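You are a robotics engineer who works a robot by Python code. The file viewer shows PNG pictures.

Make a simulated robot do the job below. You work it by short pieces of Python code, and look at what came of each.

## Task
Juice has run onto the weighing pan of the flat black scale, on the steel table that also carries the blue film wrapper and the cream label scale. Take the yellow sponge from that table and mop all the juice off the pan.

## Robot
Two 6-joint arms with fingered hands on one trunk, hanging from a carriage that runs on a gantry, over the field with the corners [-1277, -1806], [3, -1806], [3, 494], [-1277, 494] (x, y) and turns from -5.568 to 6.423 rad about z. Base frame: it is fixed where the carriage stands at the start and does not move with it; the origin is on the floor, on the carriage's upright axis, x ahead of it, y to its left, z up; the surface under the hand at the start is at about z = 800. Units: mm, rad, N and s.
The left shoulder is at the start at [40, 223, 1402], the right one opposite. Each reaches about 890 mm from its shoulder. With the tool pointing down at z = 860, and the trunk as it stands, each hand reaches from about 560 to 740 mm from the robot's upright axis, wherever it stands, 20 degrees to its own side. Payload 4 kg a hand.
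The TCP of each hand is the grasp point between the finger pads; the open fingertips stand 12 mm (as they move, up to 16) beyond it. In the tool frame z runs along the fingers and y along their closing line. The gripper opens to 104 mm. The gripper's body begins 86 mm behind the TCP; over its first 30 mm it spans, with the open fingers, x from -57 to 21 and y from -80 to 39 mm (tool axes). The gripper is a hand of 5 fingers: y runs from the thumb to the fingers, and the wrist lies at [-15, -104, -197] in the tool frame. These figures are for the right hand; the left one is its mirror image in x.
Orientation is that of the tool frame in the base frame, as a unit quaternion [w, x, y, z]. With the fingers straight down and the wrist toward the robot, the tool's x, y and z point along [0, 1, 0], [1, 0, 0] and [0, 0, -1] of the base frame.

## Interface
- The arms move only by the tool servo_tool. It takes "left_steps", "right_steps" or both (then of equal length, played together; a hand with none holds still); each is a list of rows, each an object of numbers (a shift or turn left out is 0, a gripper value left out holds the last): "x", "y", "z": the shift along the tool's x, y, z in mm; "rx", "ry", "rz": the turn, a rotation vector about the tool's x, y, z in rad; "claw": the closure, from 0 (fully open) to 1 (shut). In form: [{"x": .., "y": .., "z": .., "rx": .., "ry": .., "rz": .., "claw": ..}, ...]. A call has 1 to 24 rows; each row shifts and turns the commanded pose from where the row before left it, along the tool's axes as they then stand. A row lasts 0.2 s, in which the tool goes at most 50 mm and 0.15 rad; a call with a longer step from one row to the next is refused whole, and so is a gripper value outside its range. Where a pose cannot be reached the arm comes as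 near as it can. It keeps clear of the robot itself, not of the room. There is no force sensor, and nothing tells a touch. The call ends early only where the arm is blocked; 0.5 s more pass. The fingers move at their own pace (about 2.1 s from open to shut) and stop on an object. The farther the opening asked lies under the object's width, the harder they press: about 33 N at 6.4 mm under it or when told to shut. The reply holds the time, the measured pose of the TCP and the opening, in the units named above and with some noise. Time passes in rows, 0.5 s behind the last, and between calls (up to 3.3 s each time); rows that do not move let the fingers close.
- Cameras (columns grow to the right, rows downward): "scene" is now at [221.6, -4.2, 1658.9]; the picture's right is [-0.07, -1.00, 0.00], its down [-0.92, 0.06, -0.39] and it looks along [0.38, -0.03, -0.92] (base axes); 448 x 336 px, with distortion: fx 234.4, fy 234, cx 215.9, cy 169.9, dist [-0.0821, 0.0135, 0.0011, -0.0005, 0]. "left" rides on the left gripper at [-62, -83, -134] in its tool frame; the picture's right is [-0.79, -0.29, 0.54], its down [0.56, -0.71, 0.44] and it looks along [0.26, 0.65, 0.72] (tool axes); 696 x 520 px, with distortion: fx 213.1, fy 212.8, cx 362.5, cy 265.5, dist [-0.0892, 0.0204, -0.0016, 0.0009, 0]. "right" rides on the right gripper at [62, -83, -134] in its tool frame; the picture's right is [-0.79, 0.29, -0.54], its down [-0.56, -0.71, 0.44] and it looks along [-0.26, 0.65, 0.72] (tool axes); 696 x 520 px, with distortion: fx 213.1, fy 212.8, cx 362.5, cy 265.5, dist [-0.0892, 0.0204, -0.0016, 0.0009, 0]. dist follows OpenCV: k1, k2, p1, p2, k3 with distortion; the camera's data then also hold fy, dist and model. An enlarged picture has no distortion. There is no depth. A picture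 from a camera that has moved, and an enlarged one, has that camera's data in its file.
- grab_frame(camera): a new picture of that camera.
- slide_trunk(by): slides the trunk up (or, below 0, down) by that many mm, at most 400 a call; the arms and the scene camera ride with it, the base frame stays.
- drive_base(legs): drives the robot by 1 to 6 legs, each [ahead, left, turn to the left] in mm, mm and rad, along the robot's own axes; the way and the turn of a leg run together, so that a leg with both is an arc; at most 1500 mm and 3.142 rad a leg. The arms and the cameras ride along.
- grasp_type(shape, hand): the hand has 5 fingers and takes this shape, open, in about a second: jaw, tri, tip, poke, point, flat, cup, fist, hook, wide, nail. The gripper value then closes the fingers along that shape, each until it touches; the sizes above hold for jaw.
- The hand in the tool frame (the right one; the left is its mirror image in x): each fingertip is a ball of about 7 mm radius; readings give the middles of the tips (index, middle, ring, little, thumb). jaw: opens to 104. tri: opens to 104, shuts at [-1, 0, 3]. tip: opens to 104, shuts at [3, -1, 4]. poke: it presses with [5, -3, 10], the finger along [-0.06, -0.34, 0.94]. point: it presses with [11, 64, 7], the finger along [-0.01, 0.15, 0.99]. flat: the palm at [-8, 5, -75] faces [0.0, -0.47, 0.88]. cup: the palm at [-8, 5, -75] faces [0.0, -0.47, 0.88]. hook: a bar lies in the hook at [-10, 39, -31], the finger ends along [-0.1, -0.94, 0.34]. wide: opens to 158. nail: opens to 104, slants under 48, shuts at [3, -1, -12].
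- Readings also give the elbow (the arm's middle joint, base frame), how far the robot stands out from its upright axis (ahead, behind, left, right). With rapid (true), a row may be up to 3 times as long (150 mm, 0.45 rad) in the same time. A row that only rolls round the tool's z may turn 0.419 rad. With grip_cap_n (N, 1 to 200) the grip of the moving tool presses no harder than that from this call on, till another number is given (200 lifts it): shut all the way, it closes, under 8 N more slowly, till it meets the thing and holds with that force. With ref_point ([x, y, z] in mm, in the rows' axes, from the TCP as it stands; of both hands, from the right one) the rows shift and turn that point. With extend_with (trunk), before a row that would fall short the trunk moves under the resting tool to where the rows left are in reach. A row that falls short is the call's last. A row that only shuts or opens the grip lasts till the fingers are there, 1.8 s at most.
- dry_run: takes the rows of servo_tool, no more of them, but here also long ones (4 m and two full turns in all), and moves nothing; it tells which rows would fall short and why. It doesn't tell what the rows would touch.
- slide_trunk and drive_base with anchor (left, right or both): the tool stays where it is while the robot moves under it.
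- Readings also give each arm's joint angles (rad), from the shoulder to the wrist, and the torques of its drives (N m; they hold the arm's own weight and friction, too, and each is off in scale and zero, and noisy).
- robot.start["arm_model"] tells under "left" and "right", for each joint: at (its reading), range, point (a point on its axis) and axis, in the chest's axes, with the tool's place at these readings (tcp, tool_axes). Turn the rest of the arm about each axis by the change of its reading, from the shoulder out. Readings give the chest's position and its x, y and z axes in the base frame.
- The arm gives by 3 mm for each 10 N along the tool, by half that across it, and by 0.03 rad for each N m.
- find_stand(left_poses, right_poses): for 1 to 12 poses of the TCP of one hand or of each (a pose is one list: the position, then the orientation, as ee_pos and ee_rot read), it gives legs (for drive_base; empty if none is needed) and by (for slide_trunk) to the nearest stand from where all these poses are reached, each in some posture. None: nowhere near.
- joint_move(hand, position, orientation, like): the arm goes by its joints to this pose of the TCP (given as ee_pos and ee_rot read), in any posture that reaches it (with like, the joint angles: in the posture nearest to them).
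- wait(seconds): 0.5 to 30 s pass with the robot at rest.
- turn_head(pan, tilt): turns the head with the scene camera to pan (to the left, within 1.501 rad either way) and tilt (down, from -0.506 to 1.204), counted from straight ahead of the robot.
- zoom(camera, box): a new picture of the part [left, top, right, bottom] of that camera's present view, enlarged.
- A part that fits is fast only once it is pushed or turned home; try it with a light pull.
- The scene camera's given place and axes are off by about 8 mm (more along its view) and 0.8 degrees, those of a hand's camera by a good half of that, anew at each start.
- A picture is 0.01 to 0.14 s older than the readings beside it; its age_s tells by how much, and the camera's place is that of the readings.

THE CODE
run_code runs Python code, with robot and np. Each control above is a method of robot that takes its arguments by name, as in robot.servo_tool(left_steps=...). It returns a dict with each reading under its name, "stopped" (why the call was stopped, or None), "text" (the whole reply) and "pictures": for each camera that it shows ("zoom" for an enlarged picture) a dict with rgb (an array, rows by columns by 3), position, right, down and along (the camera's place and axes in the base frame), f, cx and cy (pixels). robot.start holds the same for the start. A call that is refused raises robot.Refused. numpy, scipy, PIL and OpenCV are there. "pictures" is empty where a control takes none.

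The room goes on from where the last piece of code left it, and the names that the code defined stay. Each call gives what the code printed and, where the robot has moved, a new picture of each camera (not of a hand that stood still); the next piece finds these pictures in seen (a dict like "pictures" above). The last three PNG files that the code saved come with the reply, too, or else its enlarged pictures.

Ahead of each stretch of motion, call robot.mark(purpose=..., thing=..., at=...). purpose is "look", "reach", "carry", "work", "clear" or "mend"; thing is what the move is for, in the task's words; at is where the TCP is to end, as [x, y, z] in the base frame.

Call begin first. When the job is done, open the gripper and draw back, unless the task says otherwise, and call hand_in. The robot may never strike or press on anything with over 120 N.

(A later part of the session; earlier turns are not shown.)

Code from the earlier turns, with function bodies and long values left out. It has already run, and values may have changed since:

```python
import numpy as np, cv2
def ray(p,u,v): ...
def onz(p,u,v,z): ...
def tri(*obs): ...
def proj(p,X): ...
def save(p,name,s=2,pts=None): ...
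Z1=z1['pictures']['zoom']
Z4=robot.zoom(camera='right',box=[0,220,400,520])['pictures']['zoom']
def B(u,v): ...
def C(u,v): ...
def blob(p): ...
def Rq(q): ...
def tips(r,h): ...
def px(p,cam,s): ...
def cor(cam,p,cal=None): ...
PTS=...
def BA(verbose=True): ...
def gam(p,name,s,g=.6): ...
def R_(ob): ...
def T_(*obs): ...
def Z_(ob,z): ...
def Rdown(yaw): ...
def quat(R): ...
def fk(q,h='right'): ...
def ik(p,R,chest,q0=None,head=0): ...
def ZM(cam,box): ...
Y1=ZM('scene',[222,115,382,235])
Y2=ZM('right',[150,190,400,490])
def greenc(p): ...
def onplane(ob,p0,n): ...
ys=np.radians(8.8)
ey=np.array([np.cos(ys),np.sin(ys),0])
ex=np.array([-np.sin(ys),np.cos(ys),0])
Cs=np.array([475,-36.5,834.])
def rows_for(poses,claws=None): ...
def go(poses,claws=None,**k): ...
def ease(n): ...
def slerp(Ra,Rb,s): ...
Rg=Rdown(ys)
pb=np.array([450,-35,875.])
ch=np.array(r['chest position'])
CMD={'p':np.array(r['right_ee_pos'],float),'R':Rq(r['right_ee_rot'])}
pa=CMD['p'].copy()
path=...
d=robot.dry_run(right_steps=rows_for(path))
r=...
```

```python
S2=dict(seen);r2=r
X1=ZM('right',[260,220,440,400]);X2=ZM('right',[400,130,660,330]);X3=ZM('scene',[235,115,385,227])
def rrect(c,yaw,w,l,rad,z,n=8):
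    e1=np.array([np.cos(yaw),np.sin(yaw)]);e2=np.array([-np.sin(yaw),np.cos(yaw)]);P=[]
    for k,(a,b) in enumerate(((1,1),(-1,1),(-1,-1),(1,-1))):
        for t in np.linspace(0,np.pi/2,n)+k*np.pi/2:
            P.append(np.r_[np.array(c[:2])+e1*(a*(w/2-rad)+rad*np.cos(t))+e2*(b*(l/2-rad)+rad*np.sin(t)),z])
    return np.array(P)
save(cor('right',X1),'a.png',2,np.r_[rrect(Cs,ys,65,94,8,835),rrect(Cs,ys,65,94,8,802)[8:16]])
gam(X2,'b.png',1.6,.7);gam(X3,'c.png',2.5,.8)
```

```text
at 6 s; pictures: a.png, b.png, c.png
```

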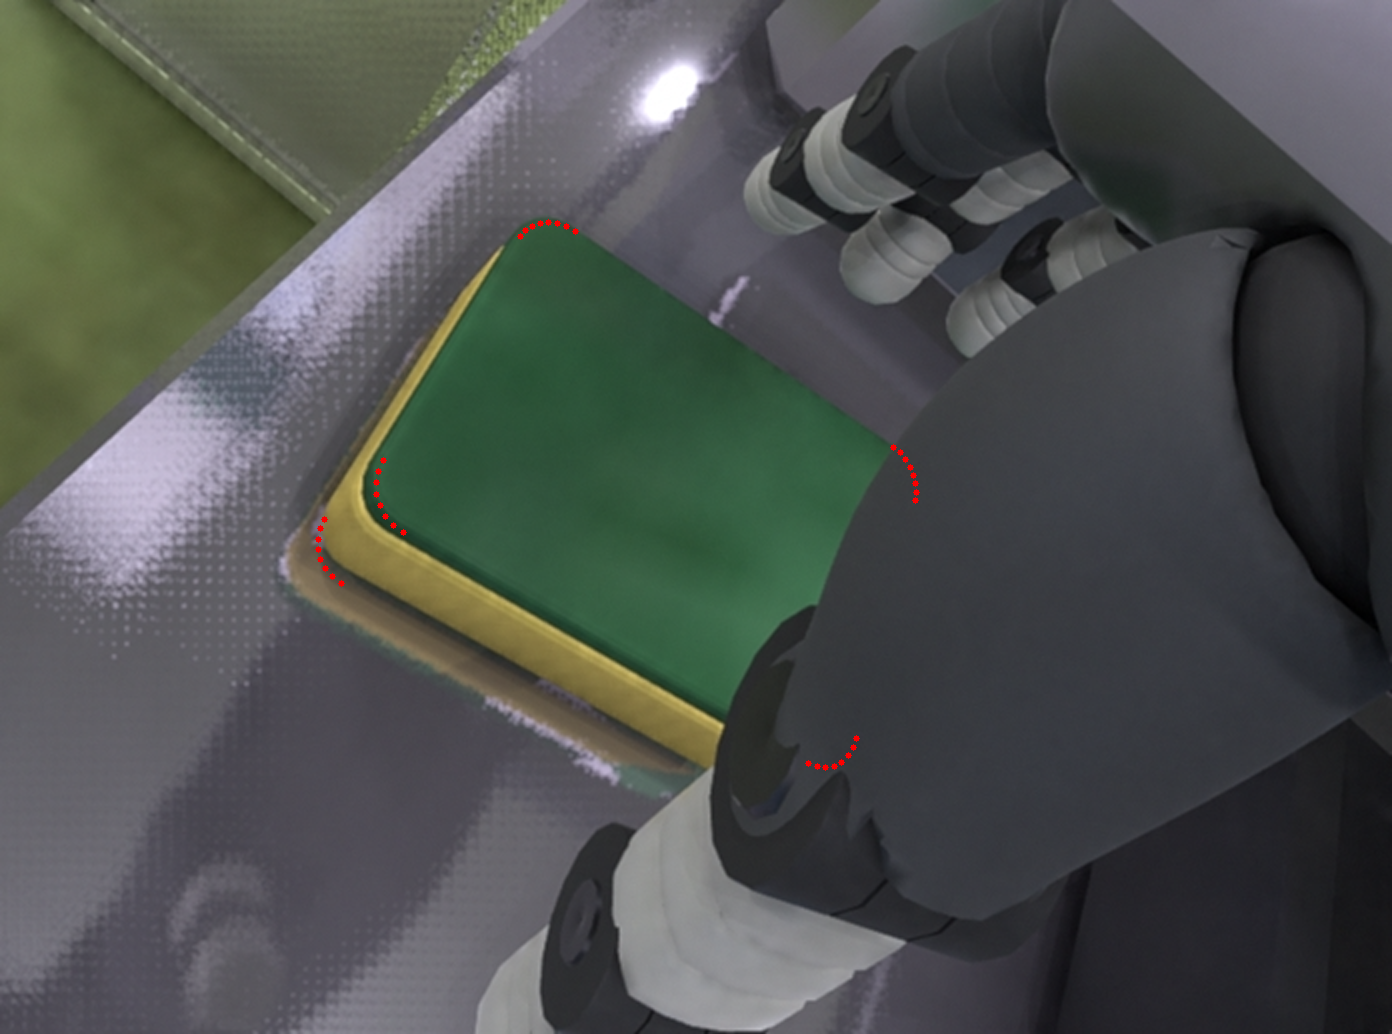

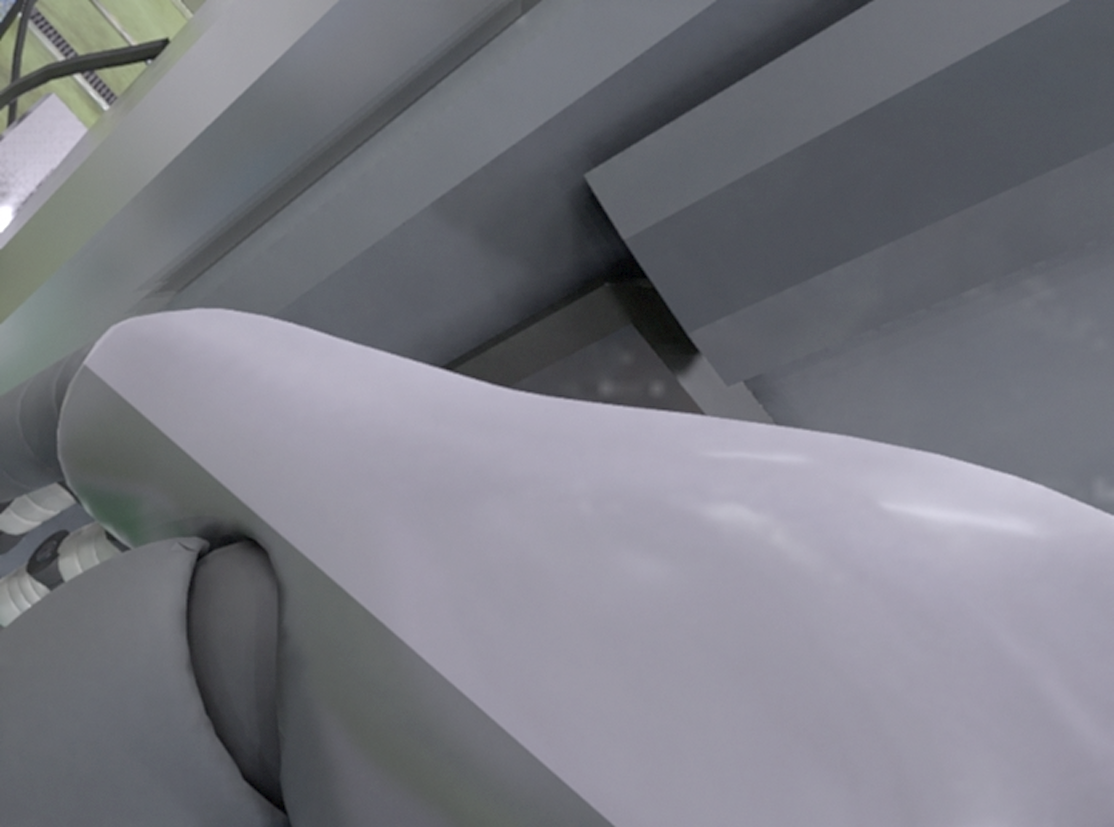

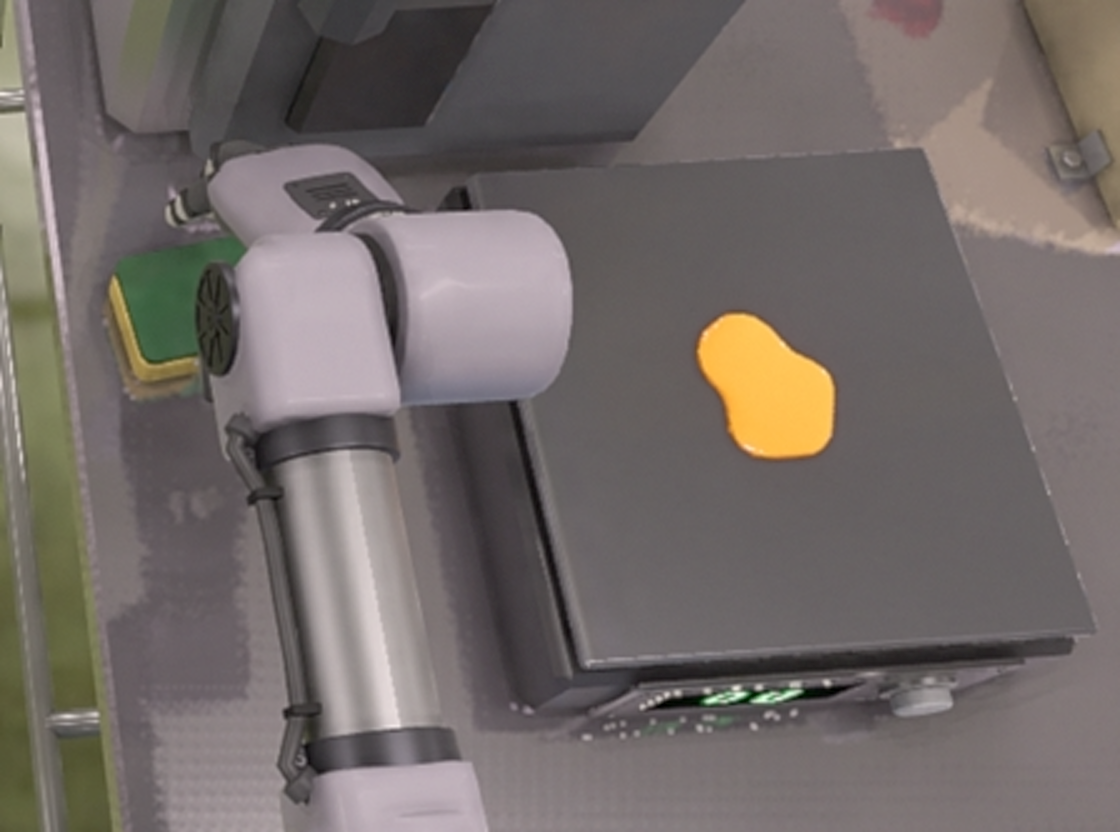

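```python
robot.mark(purpose='reach',thing='yellow sponge',at=[471,-32,826])
G=np.array([464.5,-33,826.])
ps=[[456,-34.5,868],[461.5,-34,855],[464,-33.3,840],[464.5,-33,830],G,G+2*ey,G+4*ey,G+6*ey,G+6*ey]
cl=[0,0,0,0,.03,.12,.21,.30,1.0]
r=go([(p,Rg) for p in ps],cl,grip_cap_n=20)
print(r['right_fingertips'])
```

```text
stopped None t 8.8 pos [469.9, -30.7, 826.3] cmd [470.43 -32.08 826.  ] rot err [ 0.   0.  -0.2] w 54.1 tq [17.33, -1.46, 0.64, 7.33, -0.94, 0.3, -0.13]
[[8.8, 29.2, 4.1], [-10.3, 31.5, 4.0], [-28.6, 31.0, 1.4], [-49.2, 30.4, -12.8], [0.5, -39.4, 3.1]]
at 9 s; pictures: scene, right
```

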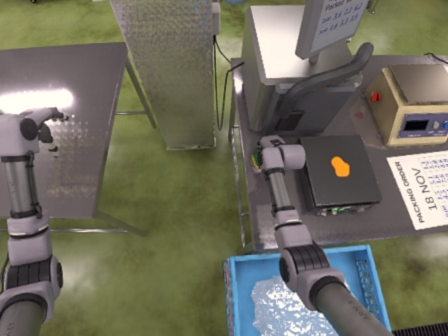

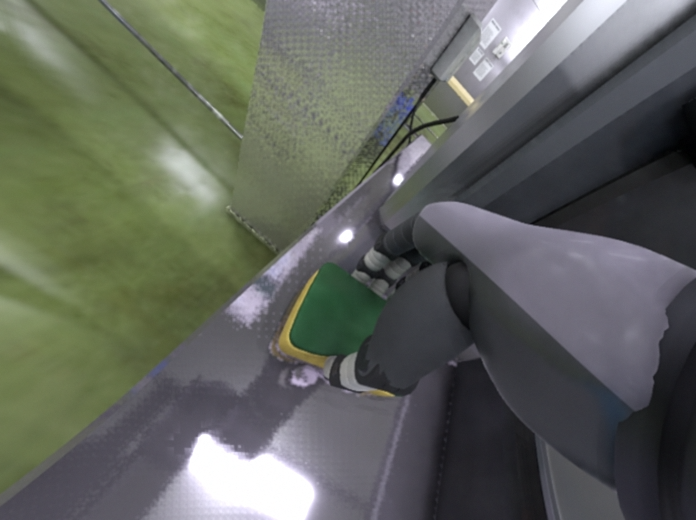

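```python
S3=dict(seen);r3=r
V1=ZM('right',[255,235,435,415]);V2=ZM('scene',[235,125,310,181])
def toolpts(r,P): return np.array(r['right_ee_pos'])+np.array(P)@Rq(r['right_ee_rot']).T
Cs2=Cs-8.5*ey
save(cor('right',V1),'a.png',2,np.r_[rrect(Cs2,ys,65,94,8,835),rrect(Cs2,ys,65,94,8,802)[8:24],tips(r,'right')])
gam(V2,'b.png',2,.8)
```

```text
at 11 s; pictures: a.png, b.png
```

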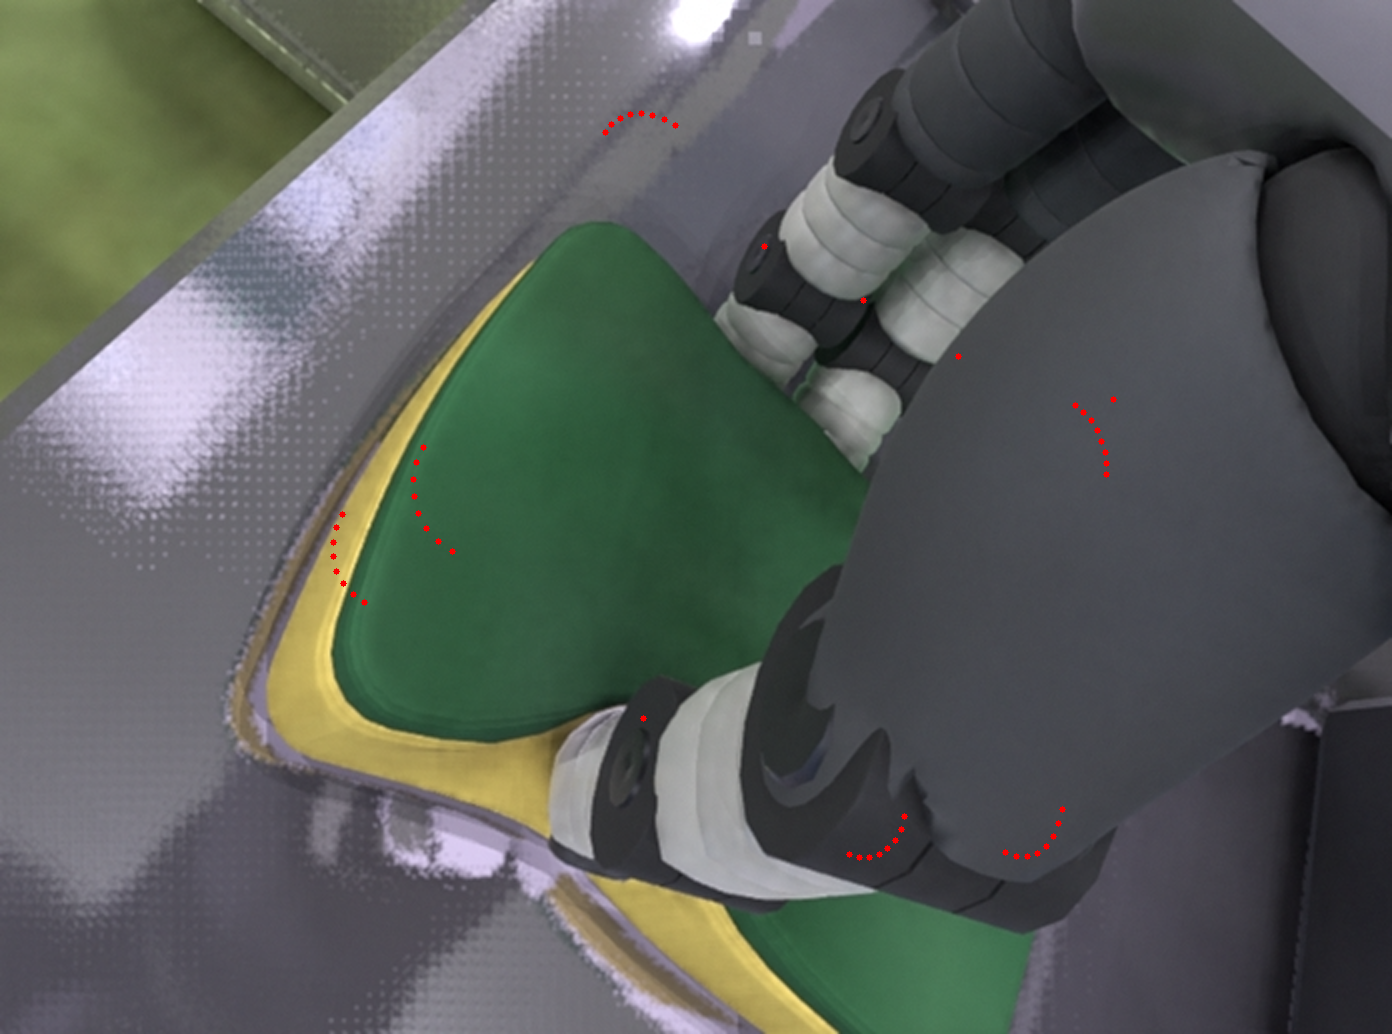

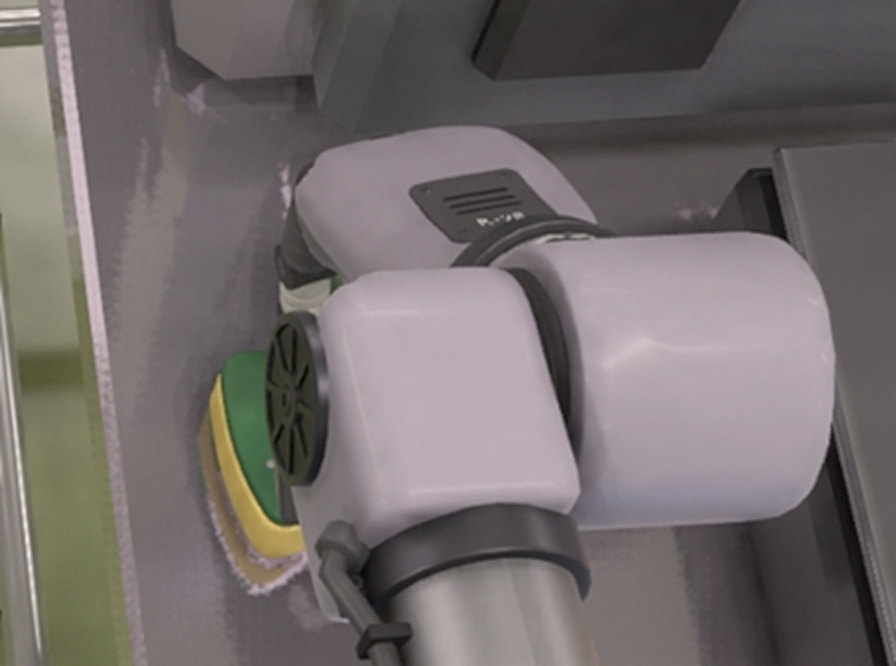

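```python
g=robot.grab_frame(camera='right');print(g['text'])
```

```text
taken
at 11 s; pictures: none, as the robot has not moved
```

```python
print({k:v for k,v in g.items() if k!='pictures'})
v1_=px(V1,'right',2)
Rr=Rq(r['right_ee_rot']);pr=np.array(r['right_ee_pos'])
def T2(X): return Rr.T@(X-pr)
for n,ob,z in[('idx',v1_(750,355),4),('mid',v1_(842,415),4),('thumb',v1_(600,770),3),('top FL',v1_(600,222),-9),('top NL',v1_(345,700),-9),('notch',v1_(615,700),-9),('far edge',v1_(790,400),-9),('bot NL',v1_(275,735),23),('bot near thumb',v1_(548,835),23),('NR top',v1_(835,1030),-9),('NR top2',v1_(1020,1020),-9)]:
    print(n,T2(Z_(ob,pr[2]-z)))
V3=ZM('right',[240,220,480,460]);gam(V3,'a.png',1.8,.8)
```

```text
{'stopped': None, 'text': 'taken', 'taken': ''}
idx [ 4.31 11.17  4.  ]
mid [-12.96  11.16   4.  ]
thumb [  3.25 -46.35   3.  ]
top FL [35.32  7.29 -9.  ]
top NL [ 34.79 -53.53  -9.  ]
notch [  9.36 -42.37  -9.  ]
far edge [ 1.79  0.39 -9.  ]
bot NL [ 34.03 -53.96  23.  ]
bot near thumb [ -1.45 -51.04  23.  ]
NR top [-27.07 -60.64  -9.  ]
NR top2 [-51.39 -52.2   -9.  ]
at 11 s; pictures: a.png
```

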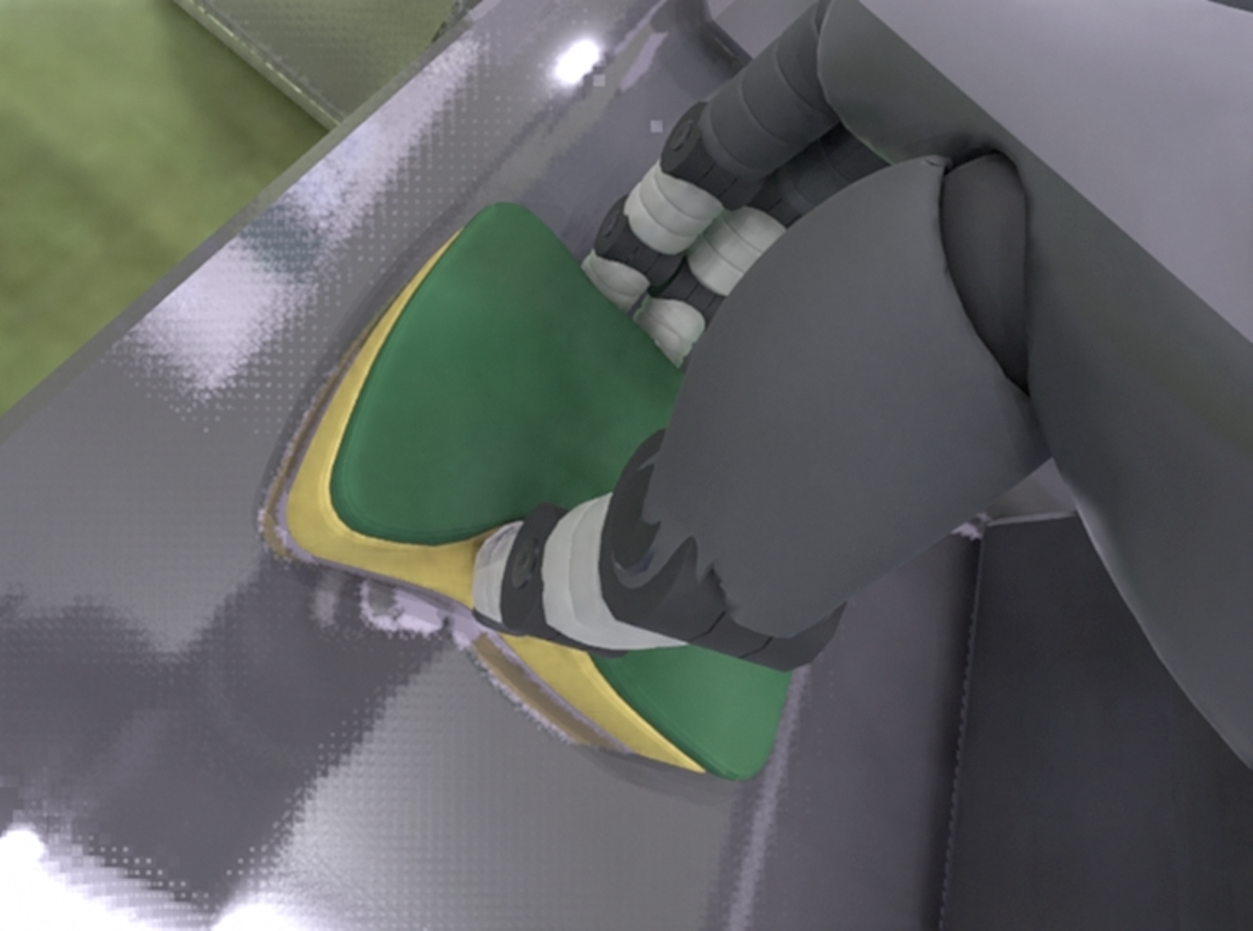

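```python
x3_=px(X3,'scene',2.5)
PTS['panFR'][0].append(x3_(922,149));PTS['panNL'][0].append(x3_(587,662));PTS['panNR'][0].append(x3_(1097,629));PTS['panFL'][0].append(x3_(470,176))
W=BA(False);print({k:W[k] for k in W if k.startswith('pan')})
for z in (880,884):
  for c,p in(('scene',Z1),('scene',Y1),('scene',X3),('right',Z4),('right',Y2)):
    q=cor(c,p);P=np.array([onz(q,u,v,z) for u,v in blob(p)])
    print(z,c,P.min(0)[:2],P.max(0)[:2],'ey',(P@ey).min().round(1),(P@ey).max().round(1),'ex',(P@ex).min().round(1),(P@ex).max().round(1),cv2.contourArea(P[:,:2].astype(np.float32)))
PUD=np.array([onz(cor('right',Y2),u,v,882) for u,v in blob(Y2)])
```

```text
{'panFL': array([ 512.82, -172.48,  880.36]), 'panFR': array([ 513.6 , -417.46,  880.42]), 'panNL': array([ 249.04, -173.39,  880.35]), 'panNR': array([ 248.98, -419.53,  880.29])}
880 scene [ 345.73 -330.08] [ 423.41 -267.  ] ey 294.9 374.5 ex -385.1 -324.5 3557.5595151190646
880 scene [ 345.07 -330.  ] [ 423.57 -266.88] ey 294.7 374.6 ex -385.2 -324.6 3574.379671811126
880 scene [ 345.3 -330.3] [ 423.27 -267.09] ey 294.5 374.4 ex -385.1 -324.5 3555.4767403681763
880 right [ 342.92 -327.66] [ 420.91 -265.11] ey 292.1 372.2 ex -382.3 -322.2 3569.9347292524762
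880 right [ 344.77 -328.08] [ 423.6  -264.52] ey 294.4 374.7 ex -382.9 -321.9 3606.5434955083765
884 scene [ 345.1  -328.39] [ 422.38 -265.64] ey 294.5 373.7 ex -383.3 -323.0 3520.7909056567587
884 scene [ 343.73 -327.72] [ 421.83 -264.93] ey 293.7 373.2 ex -382.7 -322.5 3537.4365719025955
884 scene [ 343.96 -327.67] [ 421.53 -264.78] ey 293.6 373.1 ex -382.3 -322.0 3518.7289628828876
884 right [ 343.86 -327.29] [ 421.08 -265.37] ey 293.1 372.4 ex -382.0 -322.6 3498.9847189444117
884 right [ 344.33 -326.58] [ 422.38 -263.66] ey 294.2 373.7 ex -381.3 -320.9 3534.724235660862
at 11 s; pictures: none, as the robot has not moved
```

```python
from scipy.interpolate import CubicSpline
def spline(wp,n):
    wp=np.array(wp,float);s=np.r_[0,np.cumsum(np.linalg.norm(np.diff(wp,axis=0),axis=1))]
    return CubicSpline(s/s[-1],wp,bc_type='natural')(ease(n))
def EP(a,b,z): return a*ey+b*ex+np.array([0,0,z])
st=EP(416,-342.5,918)
ps=spline([CMD['p'],[465,-33,850],[443,-45,897],[430,-88,930],[435,-160,942],[452,-240,936],st],14)
path=[(p,Rg) for p in ps];print(ps)
d=robot.dry_run(right_steps=rows_for(path+[(EP(416,-342.5,902),Rg),(EP(280,-342.5,902),Rg)]));print(d['text'])
if 'every row is in reach' in d['text']:
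    robot.mark(purpose='carry',thing='yellow sponge',at=[float(v) for v in st])
    r=go(path);print(r['right_fingertips'])
```

```text
[[ 468.65  -32.35  835.31]
 [ 464.74  -33.05  850.81]
 [ 456.58  -35.29  870.8 ]
 [ 445.17  -42.56  892.81]
 [ 435.34  -60.11  913.63]
 [ 430.08  -87.07  929.62]
 [ 429.94 -117.99  938.18]
 [ 433.5  -150.13  941.45]
 [ 438.65 -181.58  942.92]
 [ 444.42 -210.31  942.2 ]
 [ 450.46 -234.58  937.76]
 [ 456.17 -253.44  930.17]
 [ 460.74 -266.92  922.73]
 [ 463.5  -274.83  918.  ]]
every row is in reach
right fingertips at the last pose, as now bent (base frame): [[337.0, -288.0, 898.0], [335.0, -304.0, 896.0], [337.0, -320.0, 901.0], [337.0, -338.0, 915.0], [283.0, -301.0, 899.0]]
stopped None t 14.0 pos [462.5, -272.9, 919.7] cmd [ 463.5  -274.83  918.  ] rot err [ 0.09 -0.07 -0.2 ] w 0.3 tq [16.61, 7.48, 0.47, 6.72, -0.91, 0.42, -0.1]
[[5.0, -4.3, 1.5], [-10.2, -3.2, 2.9], [-26.5, -1.0, -0.9], [-43.3, 1.1, -12.4], [2.2, -17.9, 1.2]]
at 14 s; pictures: scene, right
```

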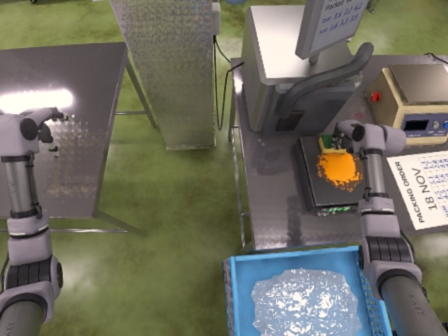

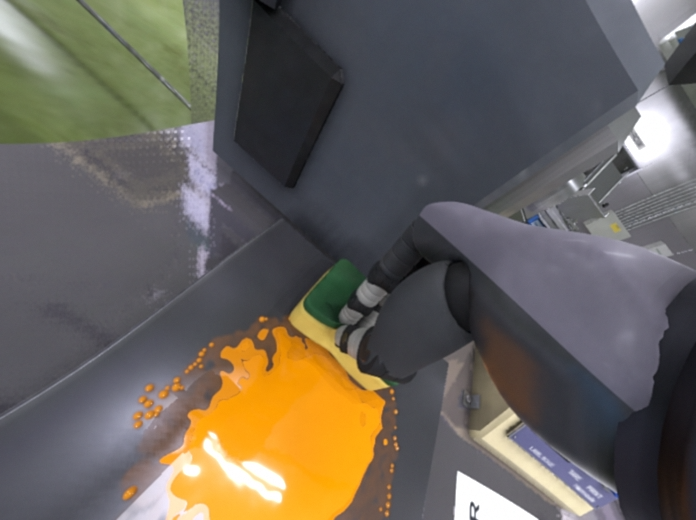

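```python
S4=dict(seen);r4=r
U1=ZM('right',[260,230,450,410]);U2=ZM('scene',[295,120,385,220]);U3=ZM('right',[80,200,480,520])
gam(U1,'a.png',1.8,.8);gam(U2,'b.png',2.8,.8);gam(U3,'c.png',1.8,.8)
```

```text
at 19 s; pictures: a.png, b.png, c.png
```

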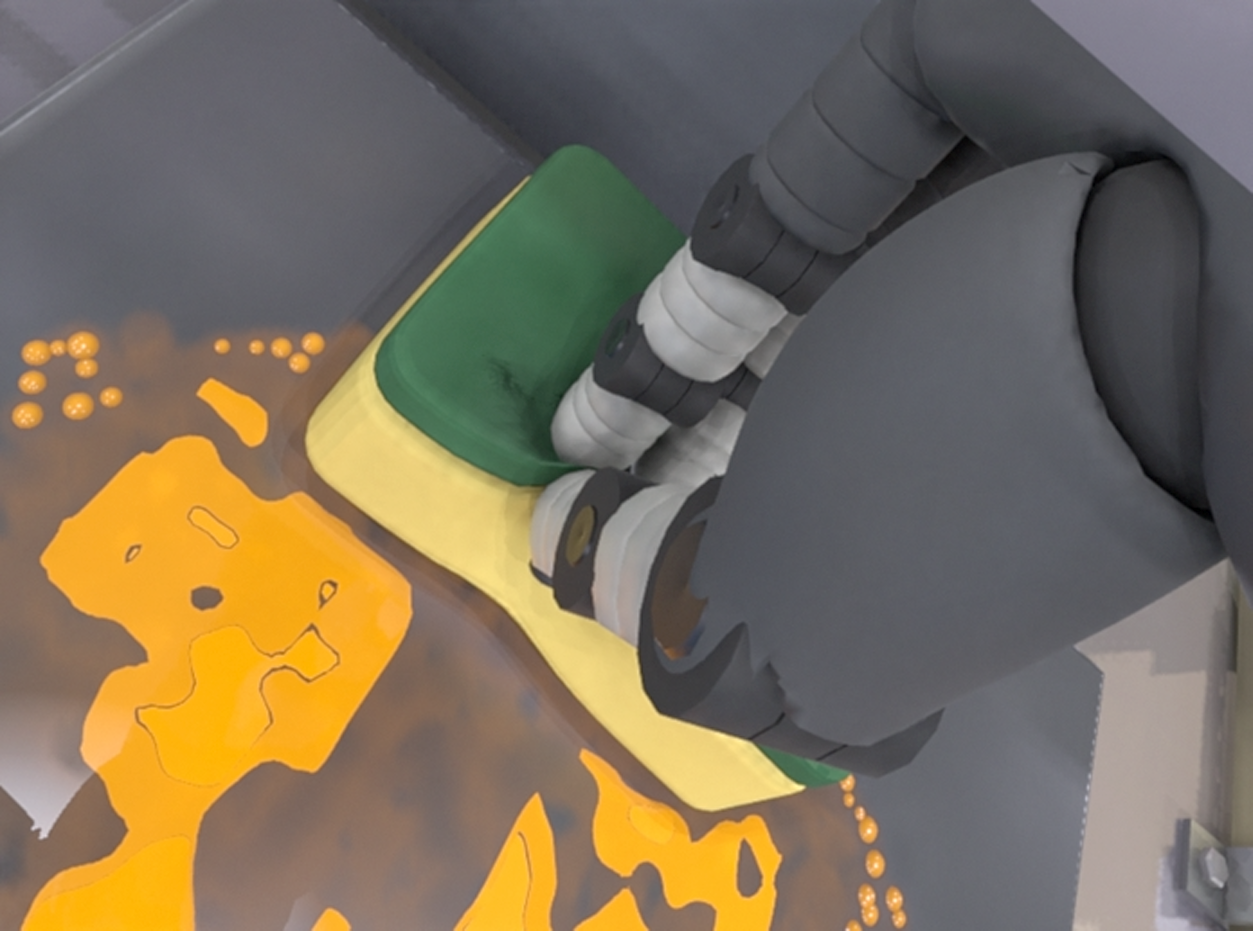

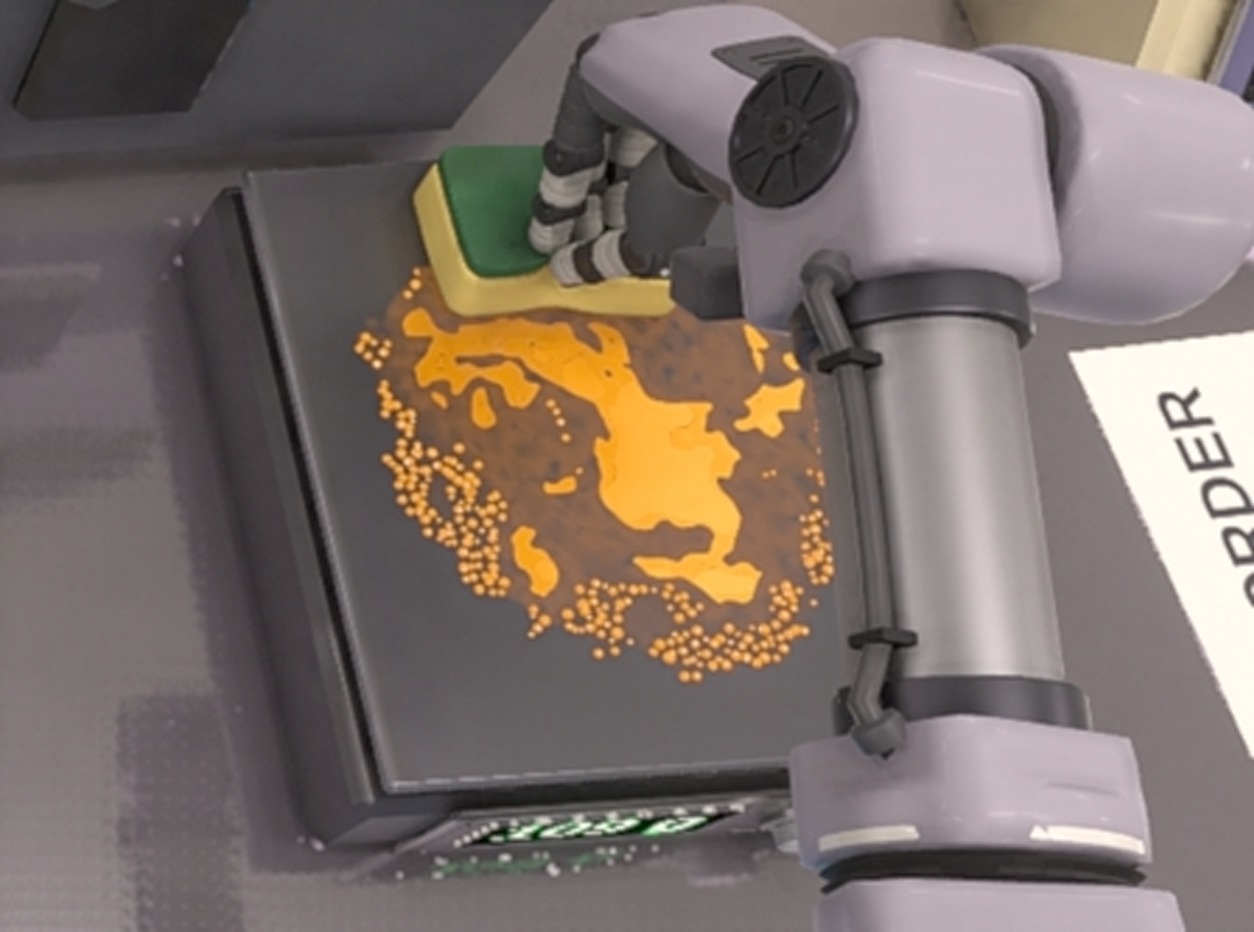

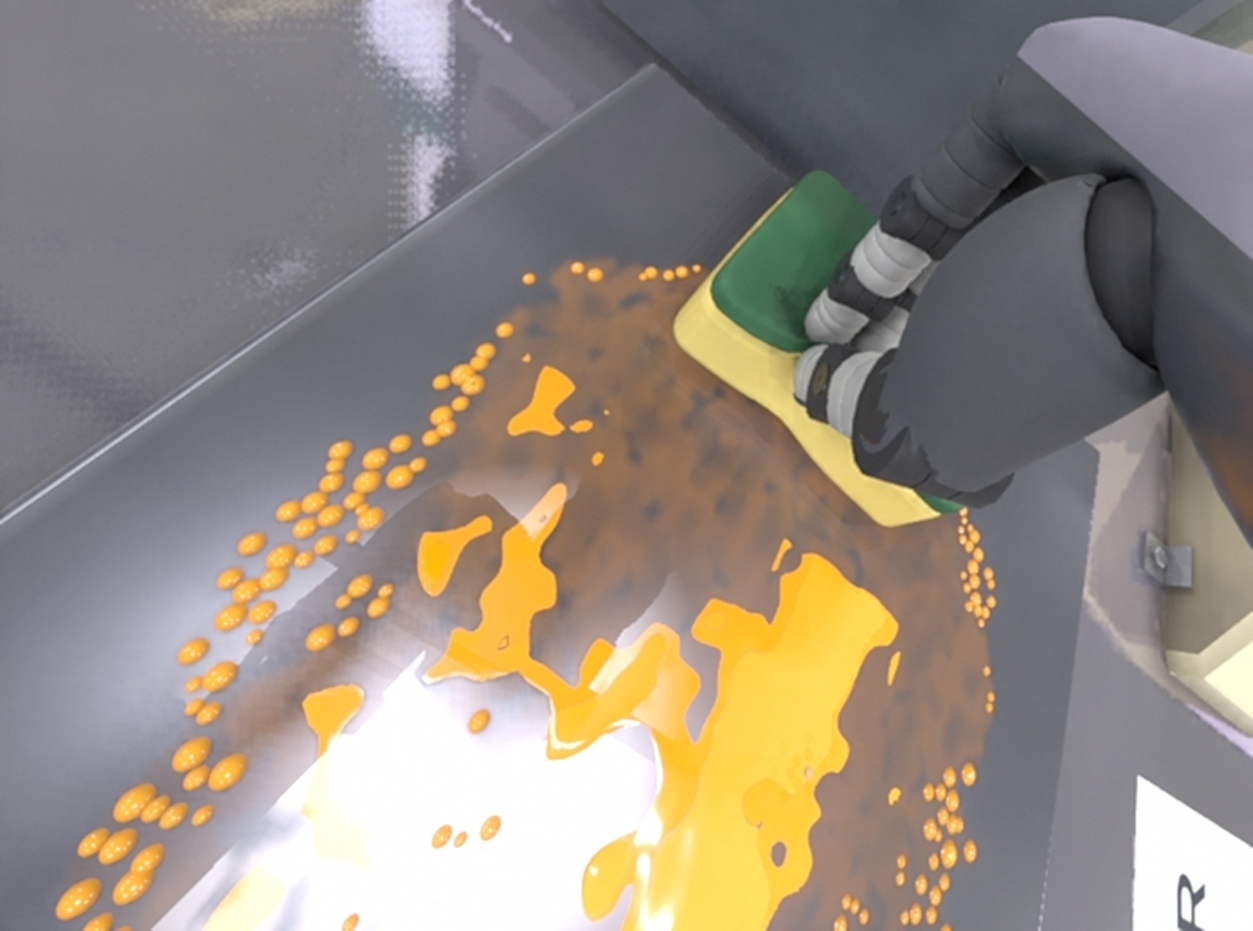

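```python
p=CMD['p'].copy();up=np.array([0,0,1.])
tg=p+24*up-20*ey
robot.mark(purpose='mend',thing='yellow sponge',at=[float(v) for v in tg])
r=go([(p+9*up-2*ey,Rg),(p+19*up-11*ey,Rg),(tg,Rg)]);print(r['right_fingertips'])
U4=ZM('right',[260,230,450,410]);U5=ZM('scene',[295,120,385,220]);U6=ZM('right',[80,200,480,520])
gam(U4,'a.png',1.8,.8);gam(U5,'b.png',2.8,.8);gam(U6,'c.png',1.8,.8)
```

```text
stopped None t 20.4 pos [443.5, -277.8, 942.4] cmd [ 443.74 -277.89  942.  ] rot err [-0.07 -0.09 -0.2 ] w 0.3 tq [17.01, 8.62, 0.93, 6.56, -0.75, 0.45, -0.16]
[[5.0, -4.3, 1.5], [-10.2, -3.2, 2.9], [-25.1, 0.8, 0.7], [-43.3, 1.1, -12.4], [2.2, -17.9, 1.2]]
at 22 s; pictures: scene, right, a.png, b.png, c.png
```

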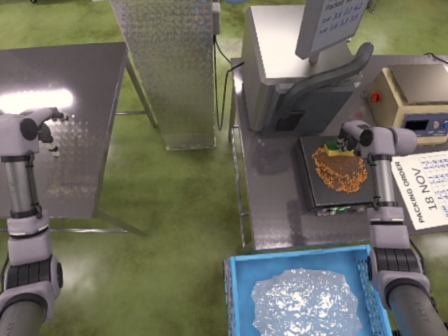

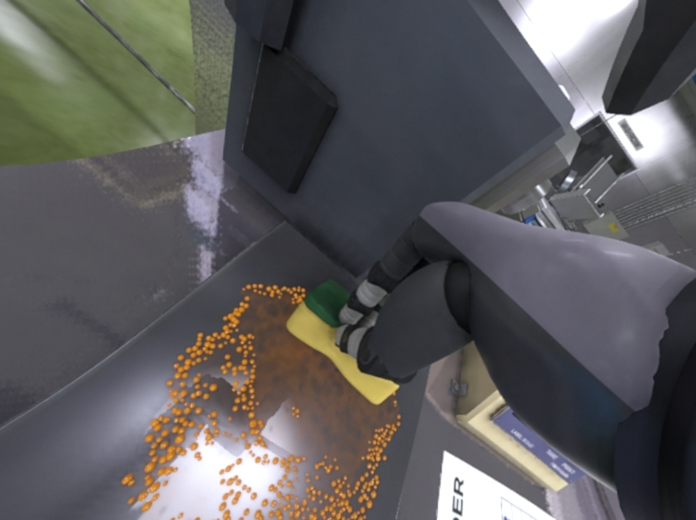

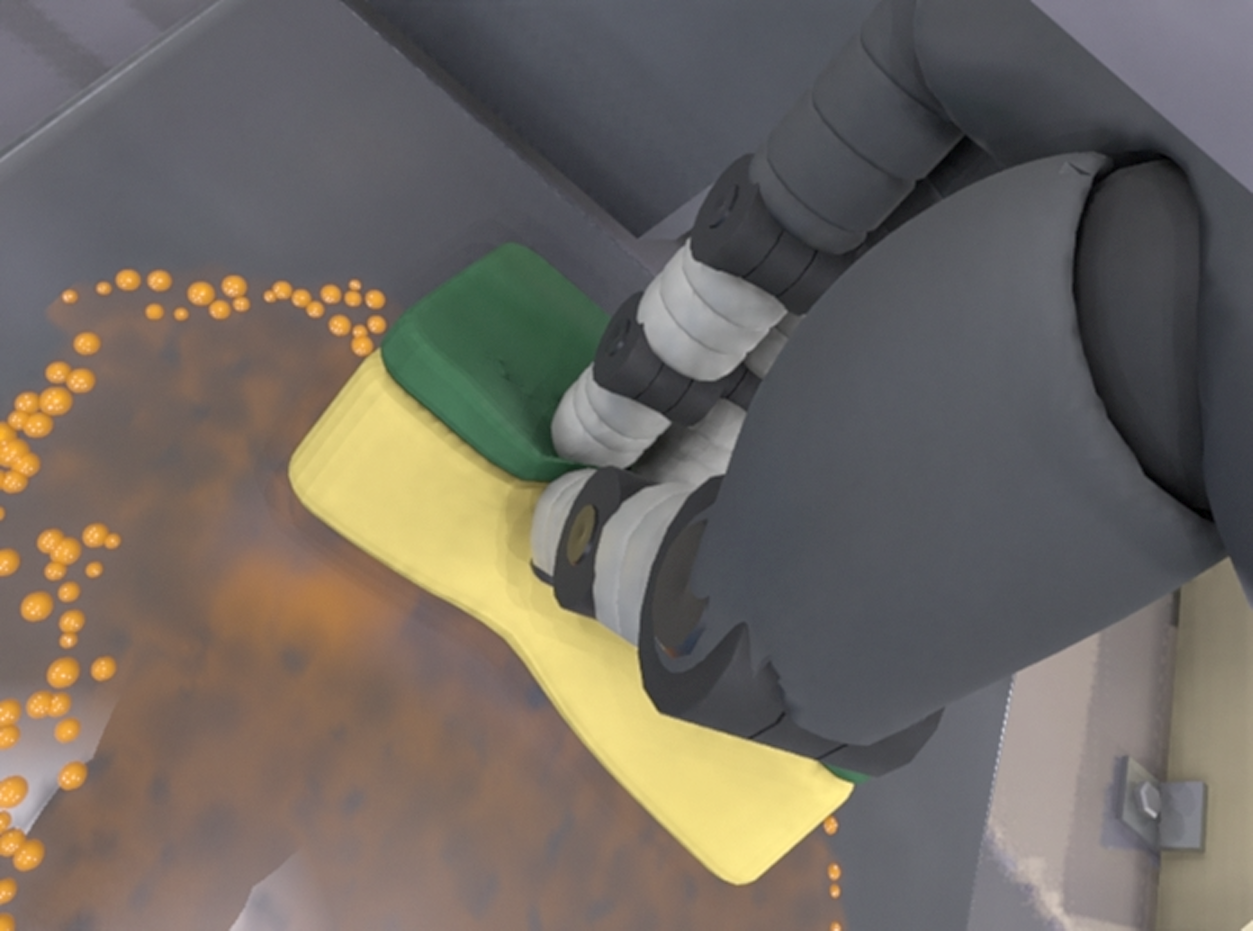

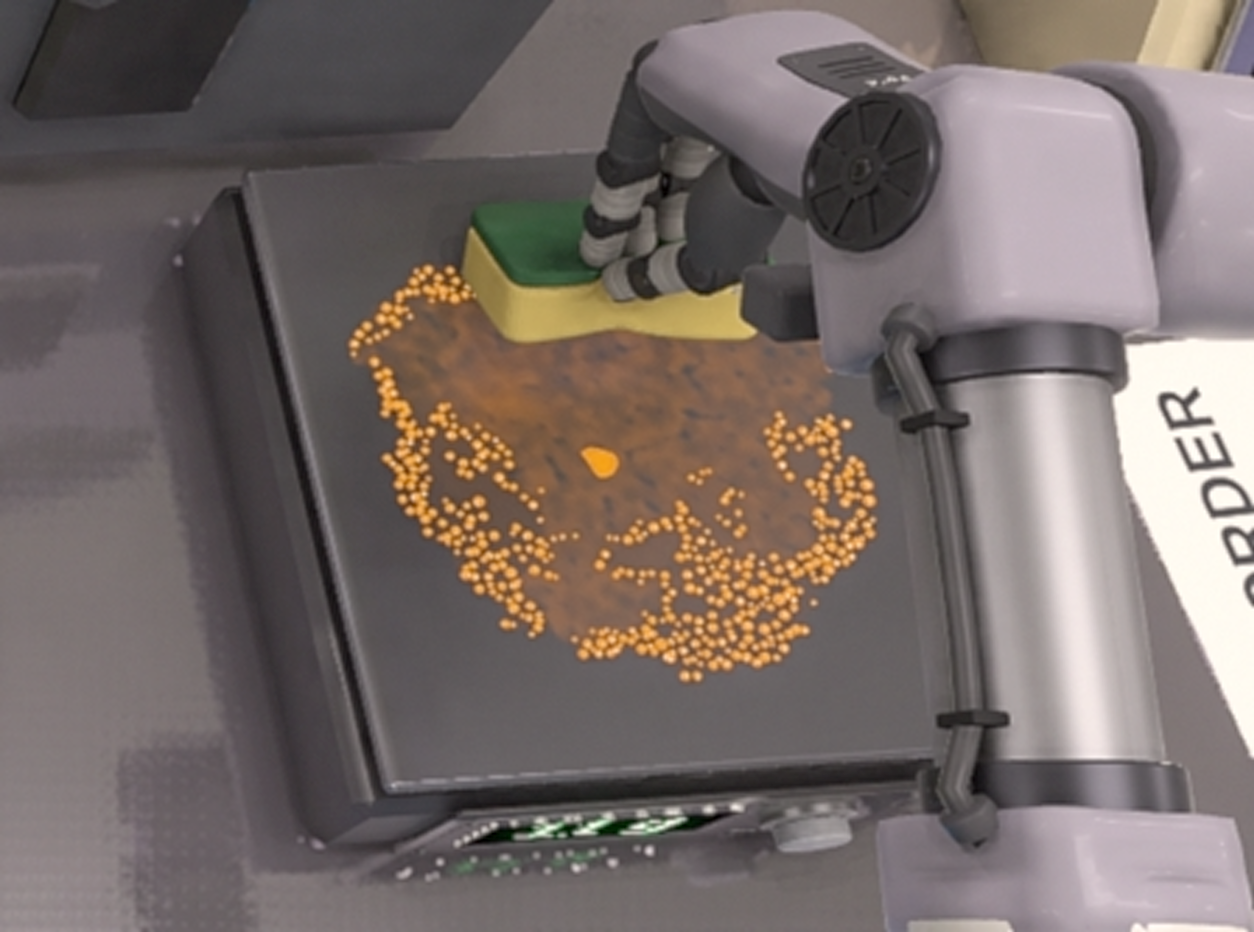

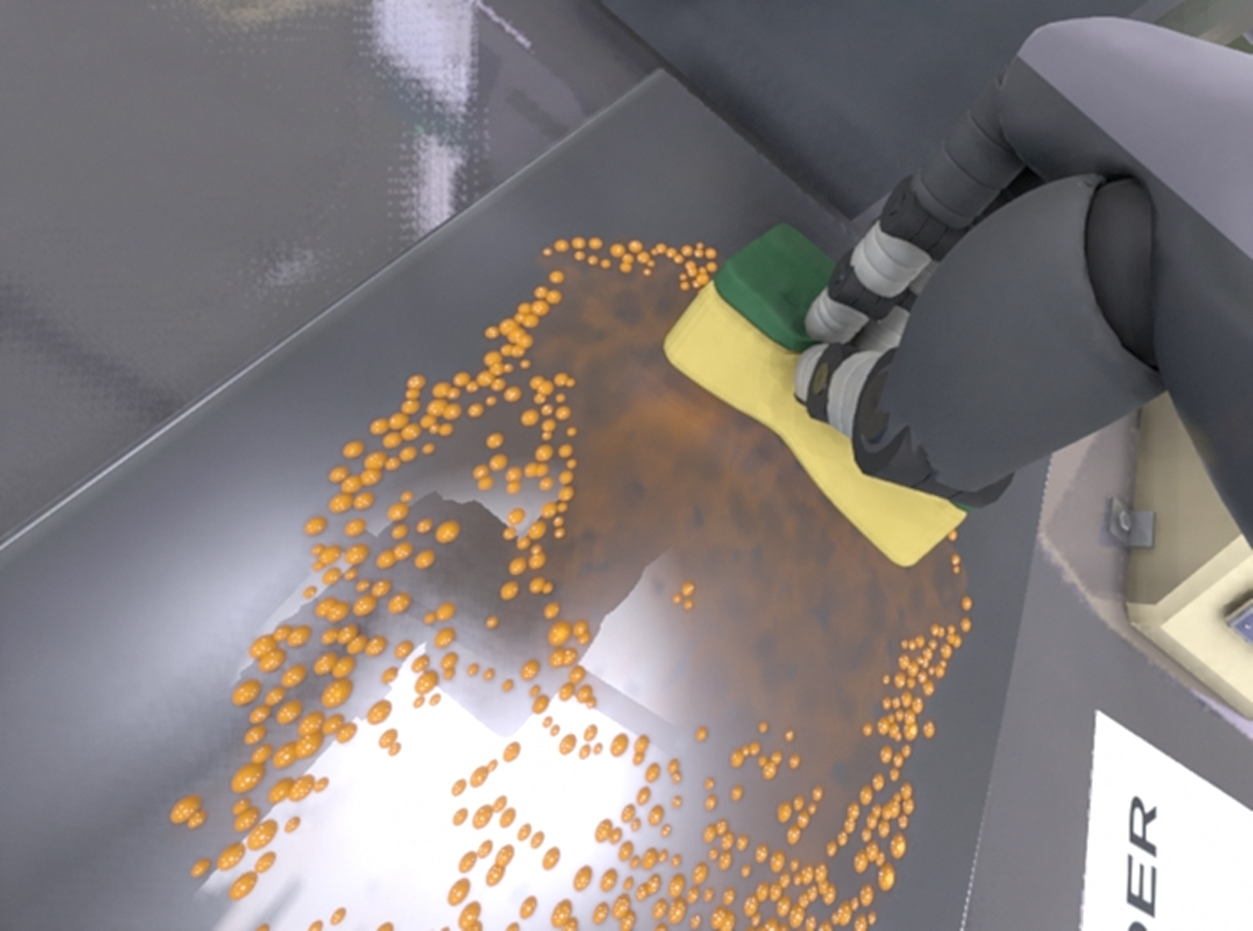

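```python
p=CMD['p'].copy()
q1=p-30*ey-16*up
tg=q1+20*ey+16*up
robot.mark(purpose='mend',thing='yellow sponge',at=[float(v) for v in tg])
ps=[p-8*ey-4*up,p-21*ey-11*up,q1,q1-1*ey,q1-5*ey+1*up,q1-9*ey+4*up,q1-9*ey+10*up,q1-4*ey+15*up,q1+4*ey+16*up,q1+12*ey+16*up,q1+18*ey+16*up,tg]
cl=[None,None,None,.92,.84,.76,.67,.58,.48,.38,.28,.18]
r=go([(x,Rg) for x in ps],cl);print(r['right_fingertips'])
U4=ZM('right',[240,200,460,420]);U5=ZM('scene',[295,120,385,220])
gam(U4,'a.png',1.8,.8);gam(U5,'b.png',2.8,.8)
```

```text
stopped None t 24.9 pos [433.4, -279.3, 942.0] cmd [ 433.85 -279.42  942.  ] rot err [ 0.   0.  -0.2] w 53.5 tq [15.37, 8.65, 0.72, 7.03, -0.91, 0.53, -0.07]
[[8.8, 35.7, 4.6], [-10.0, 36.4, 4.3], [-30.4, 35.7, 0.5], [-51.3, 36.5, -11.8], [-1.0, -36.5, 2.9]]
at 25 s; pictures: scene, right, a.png, b.png
```

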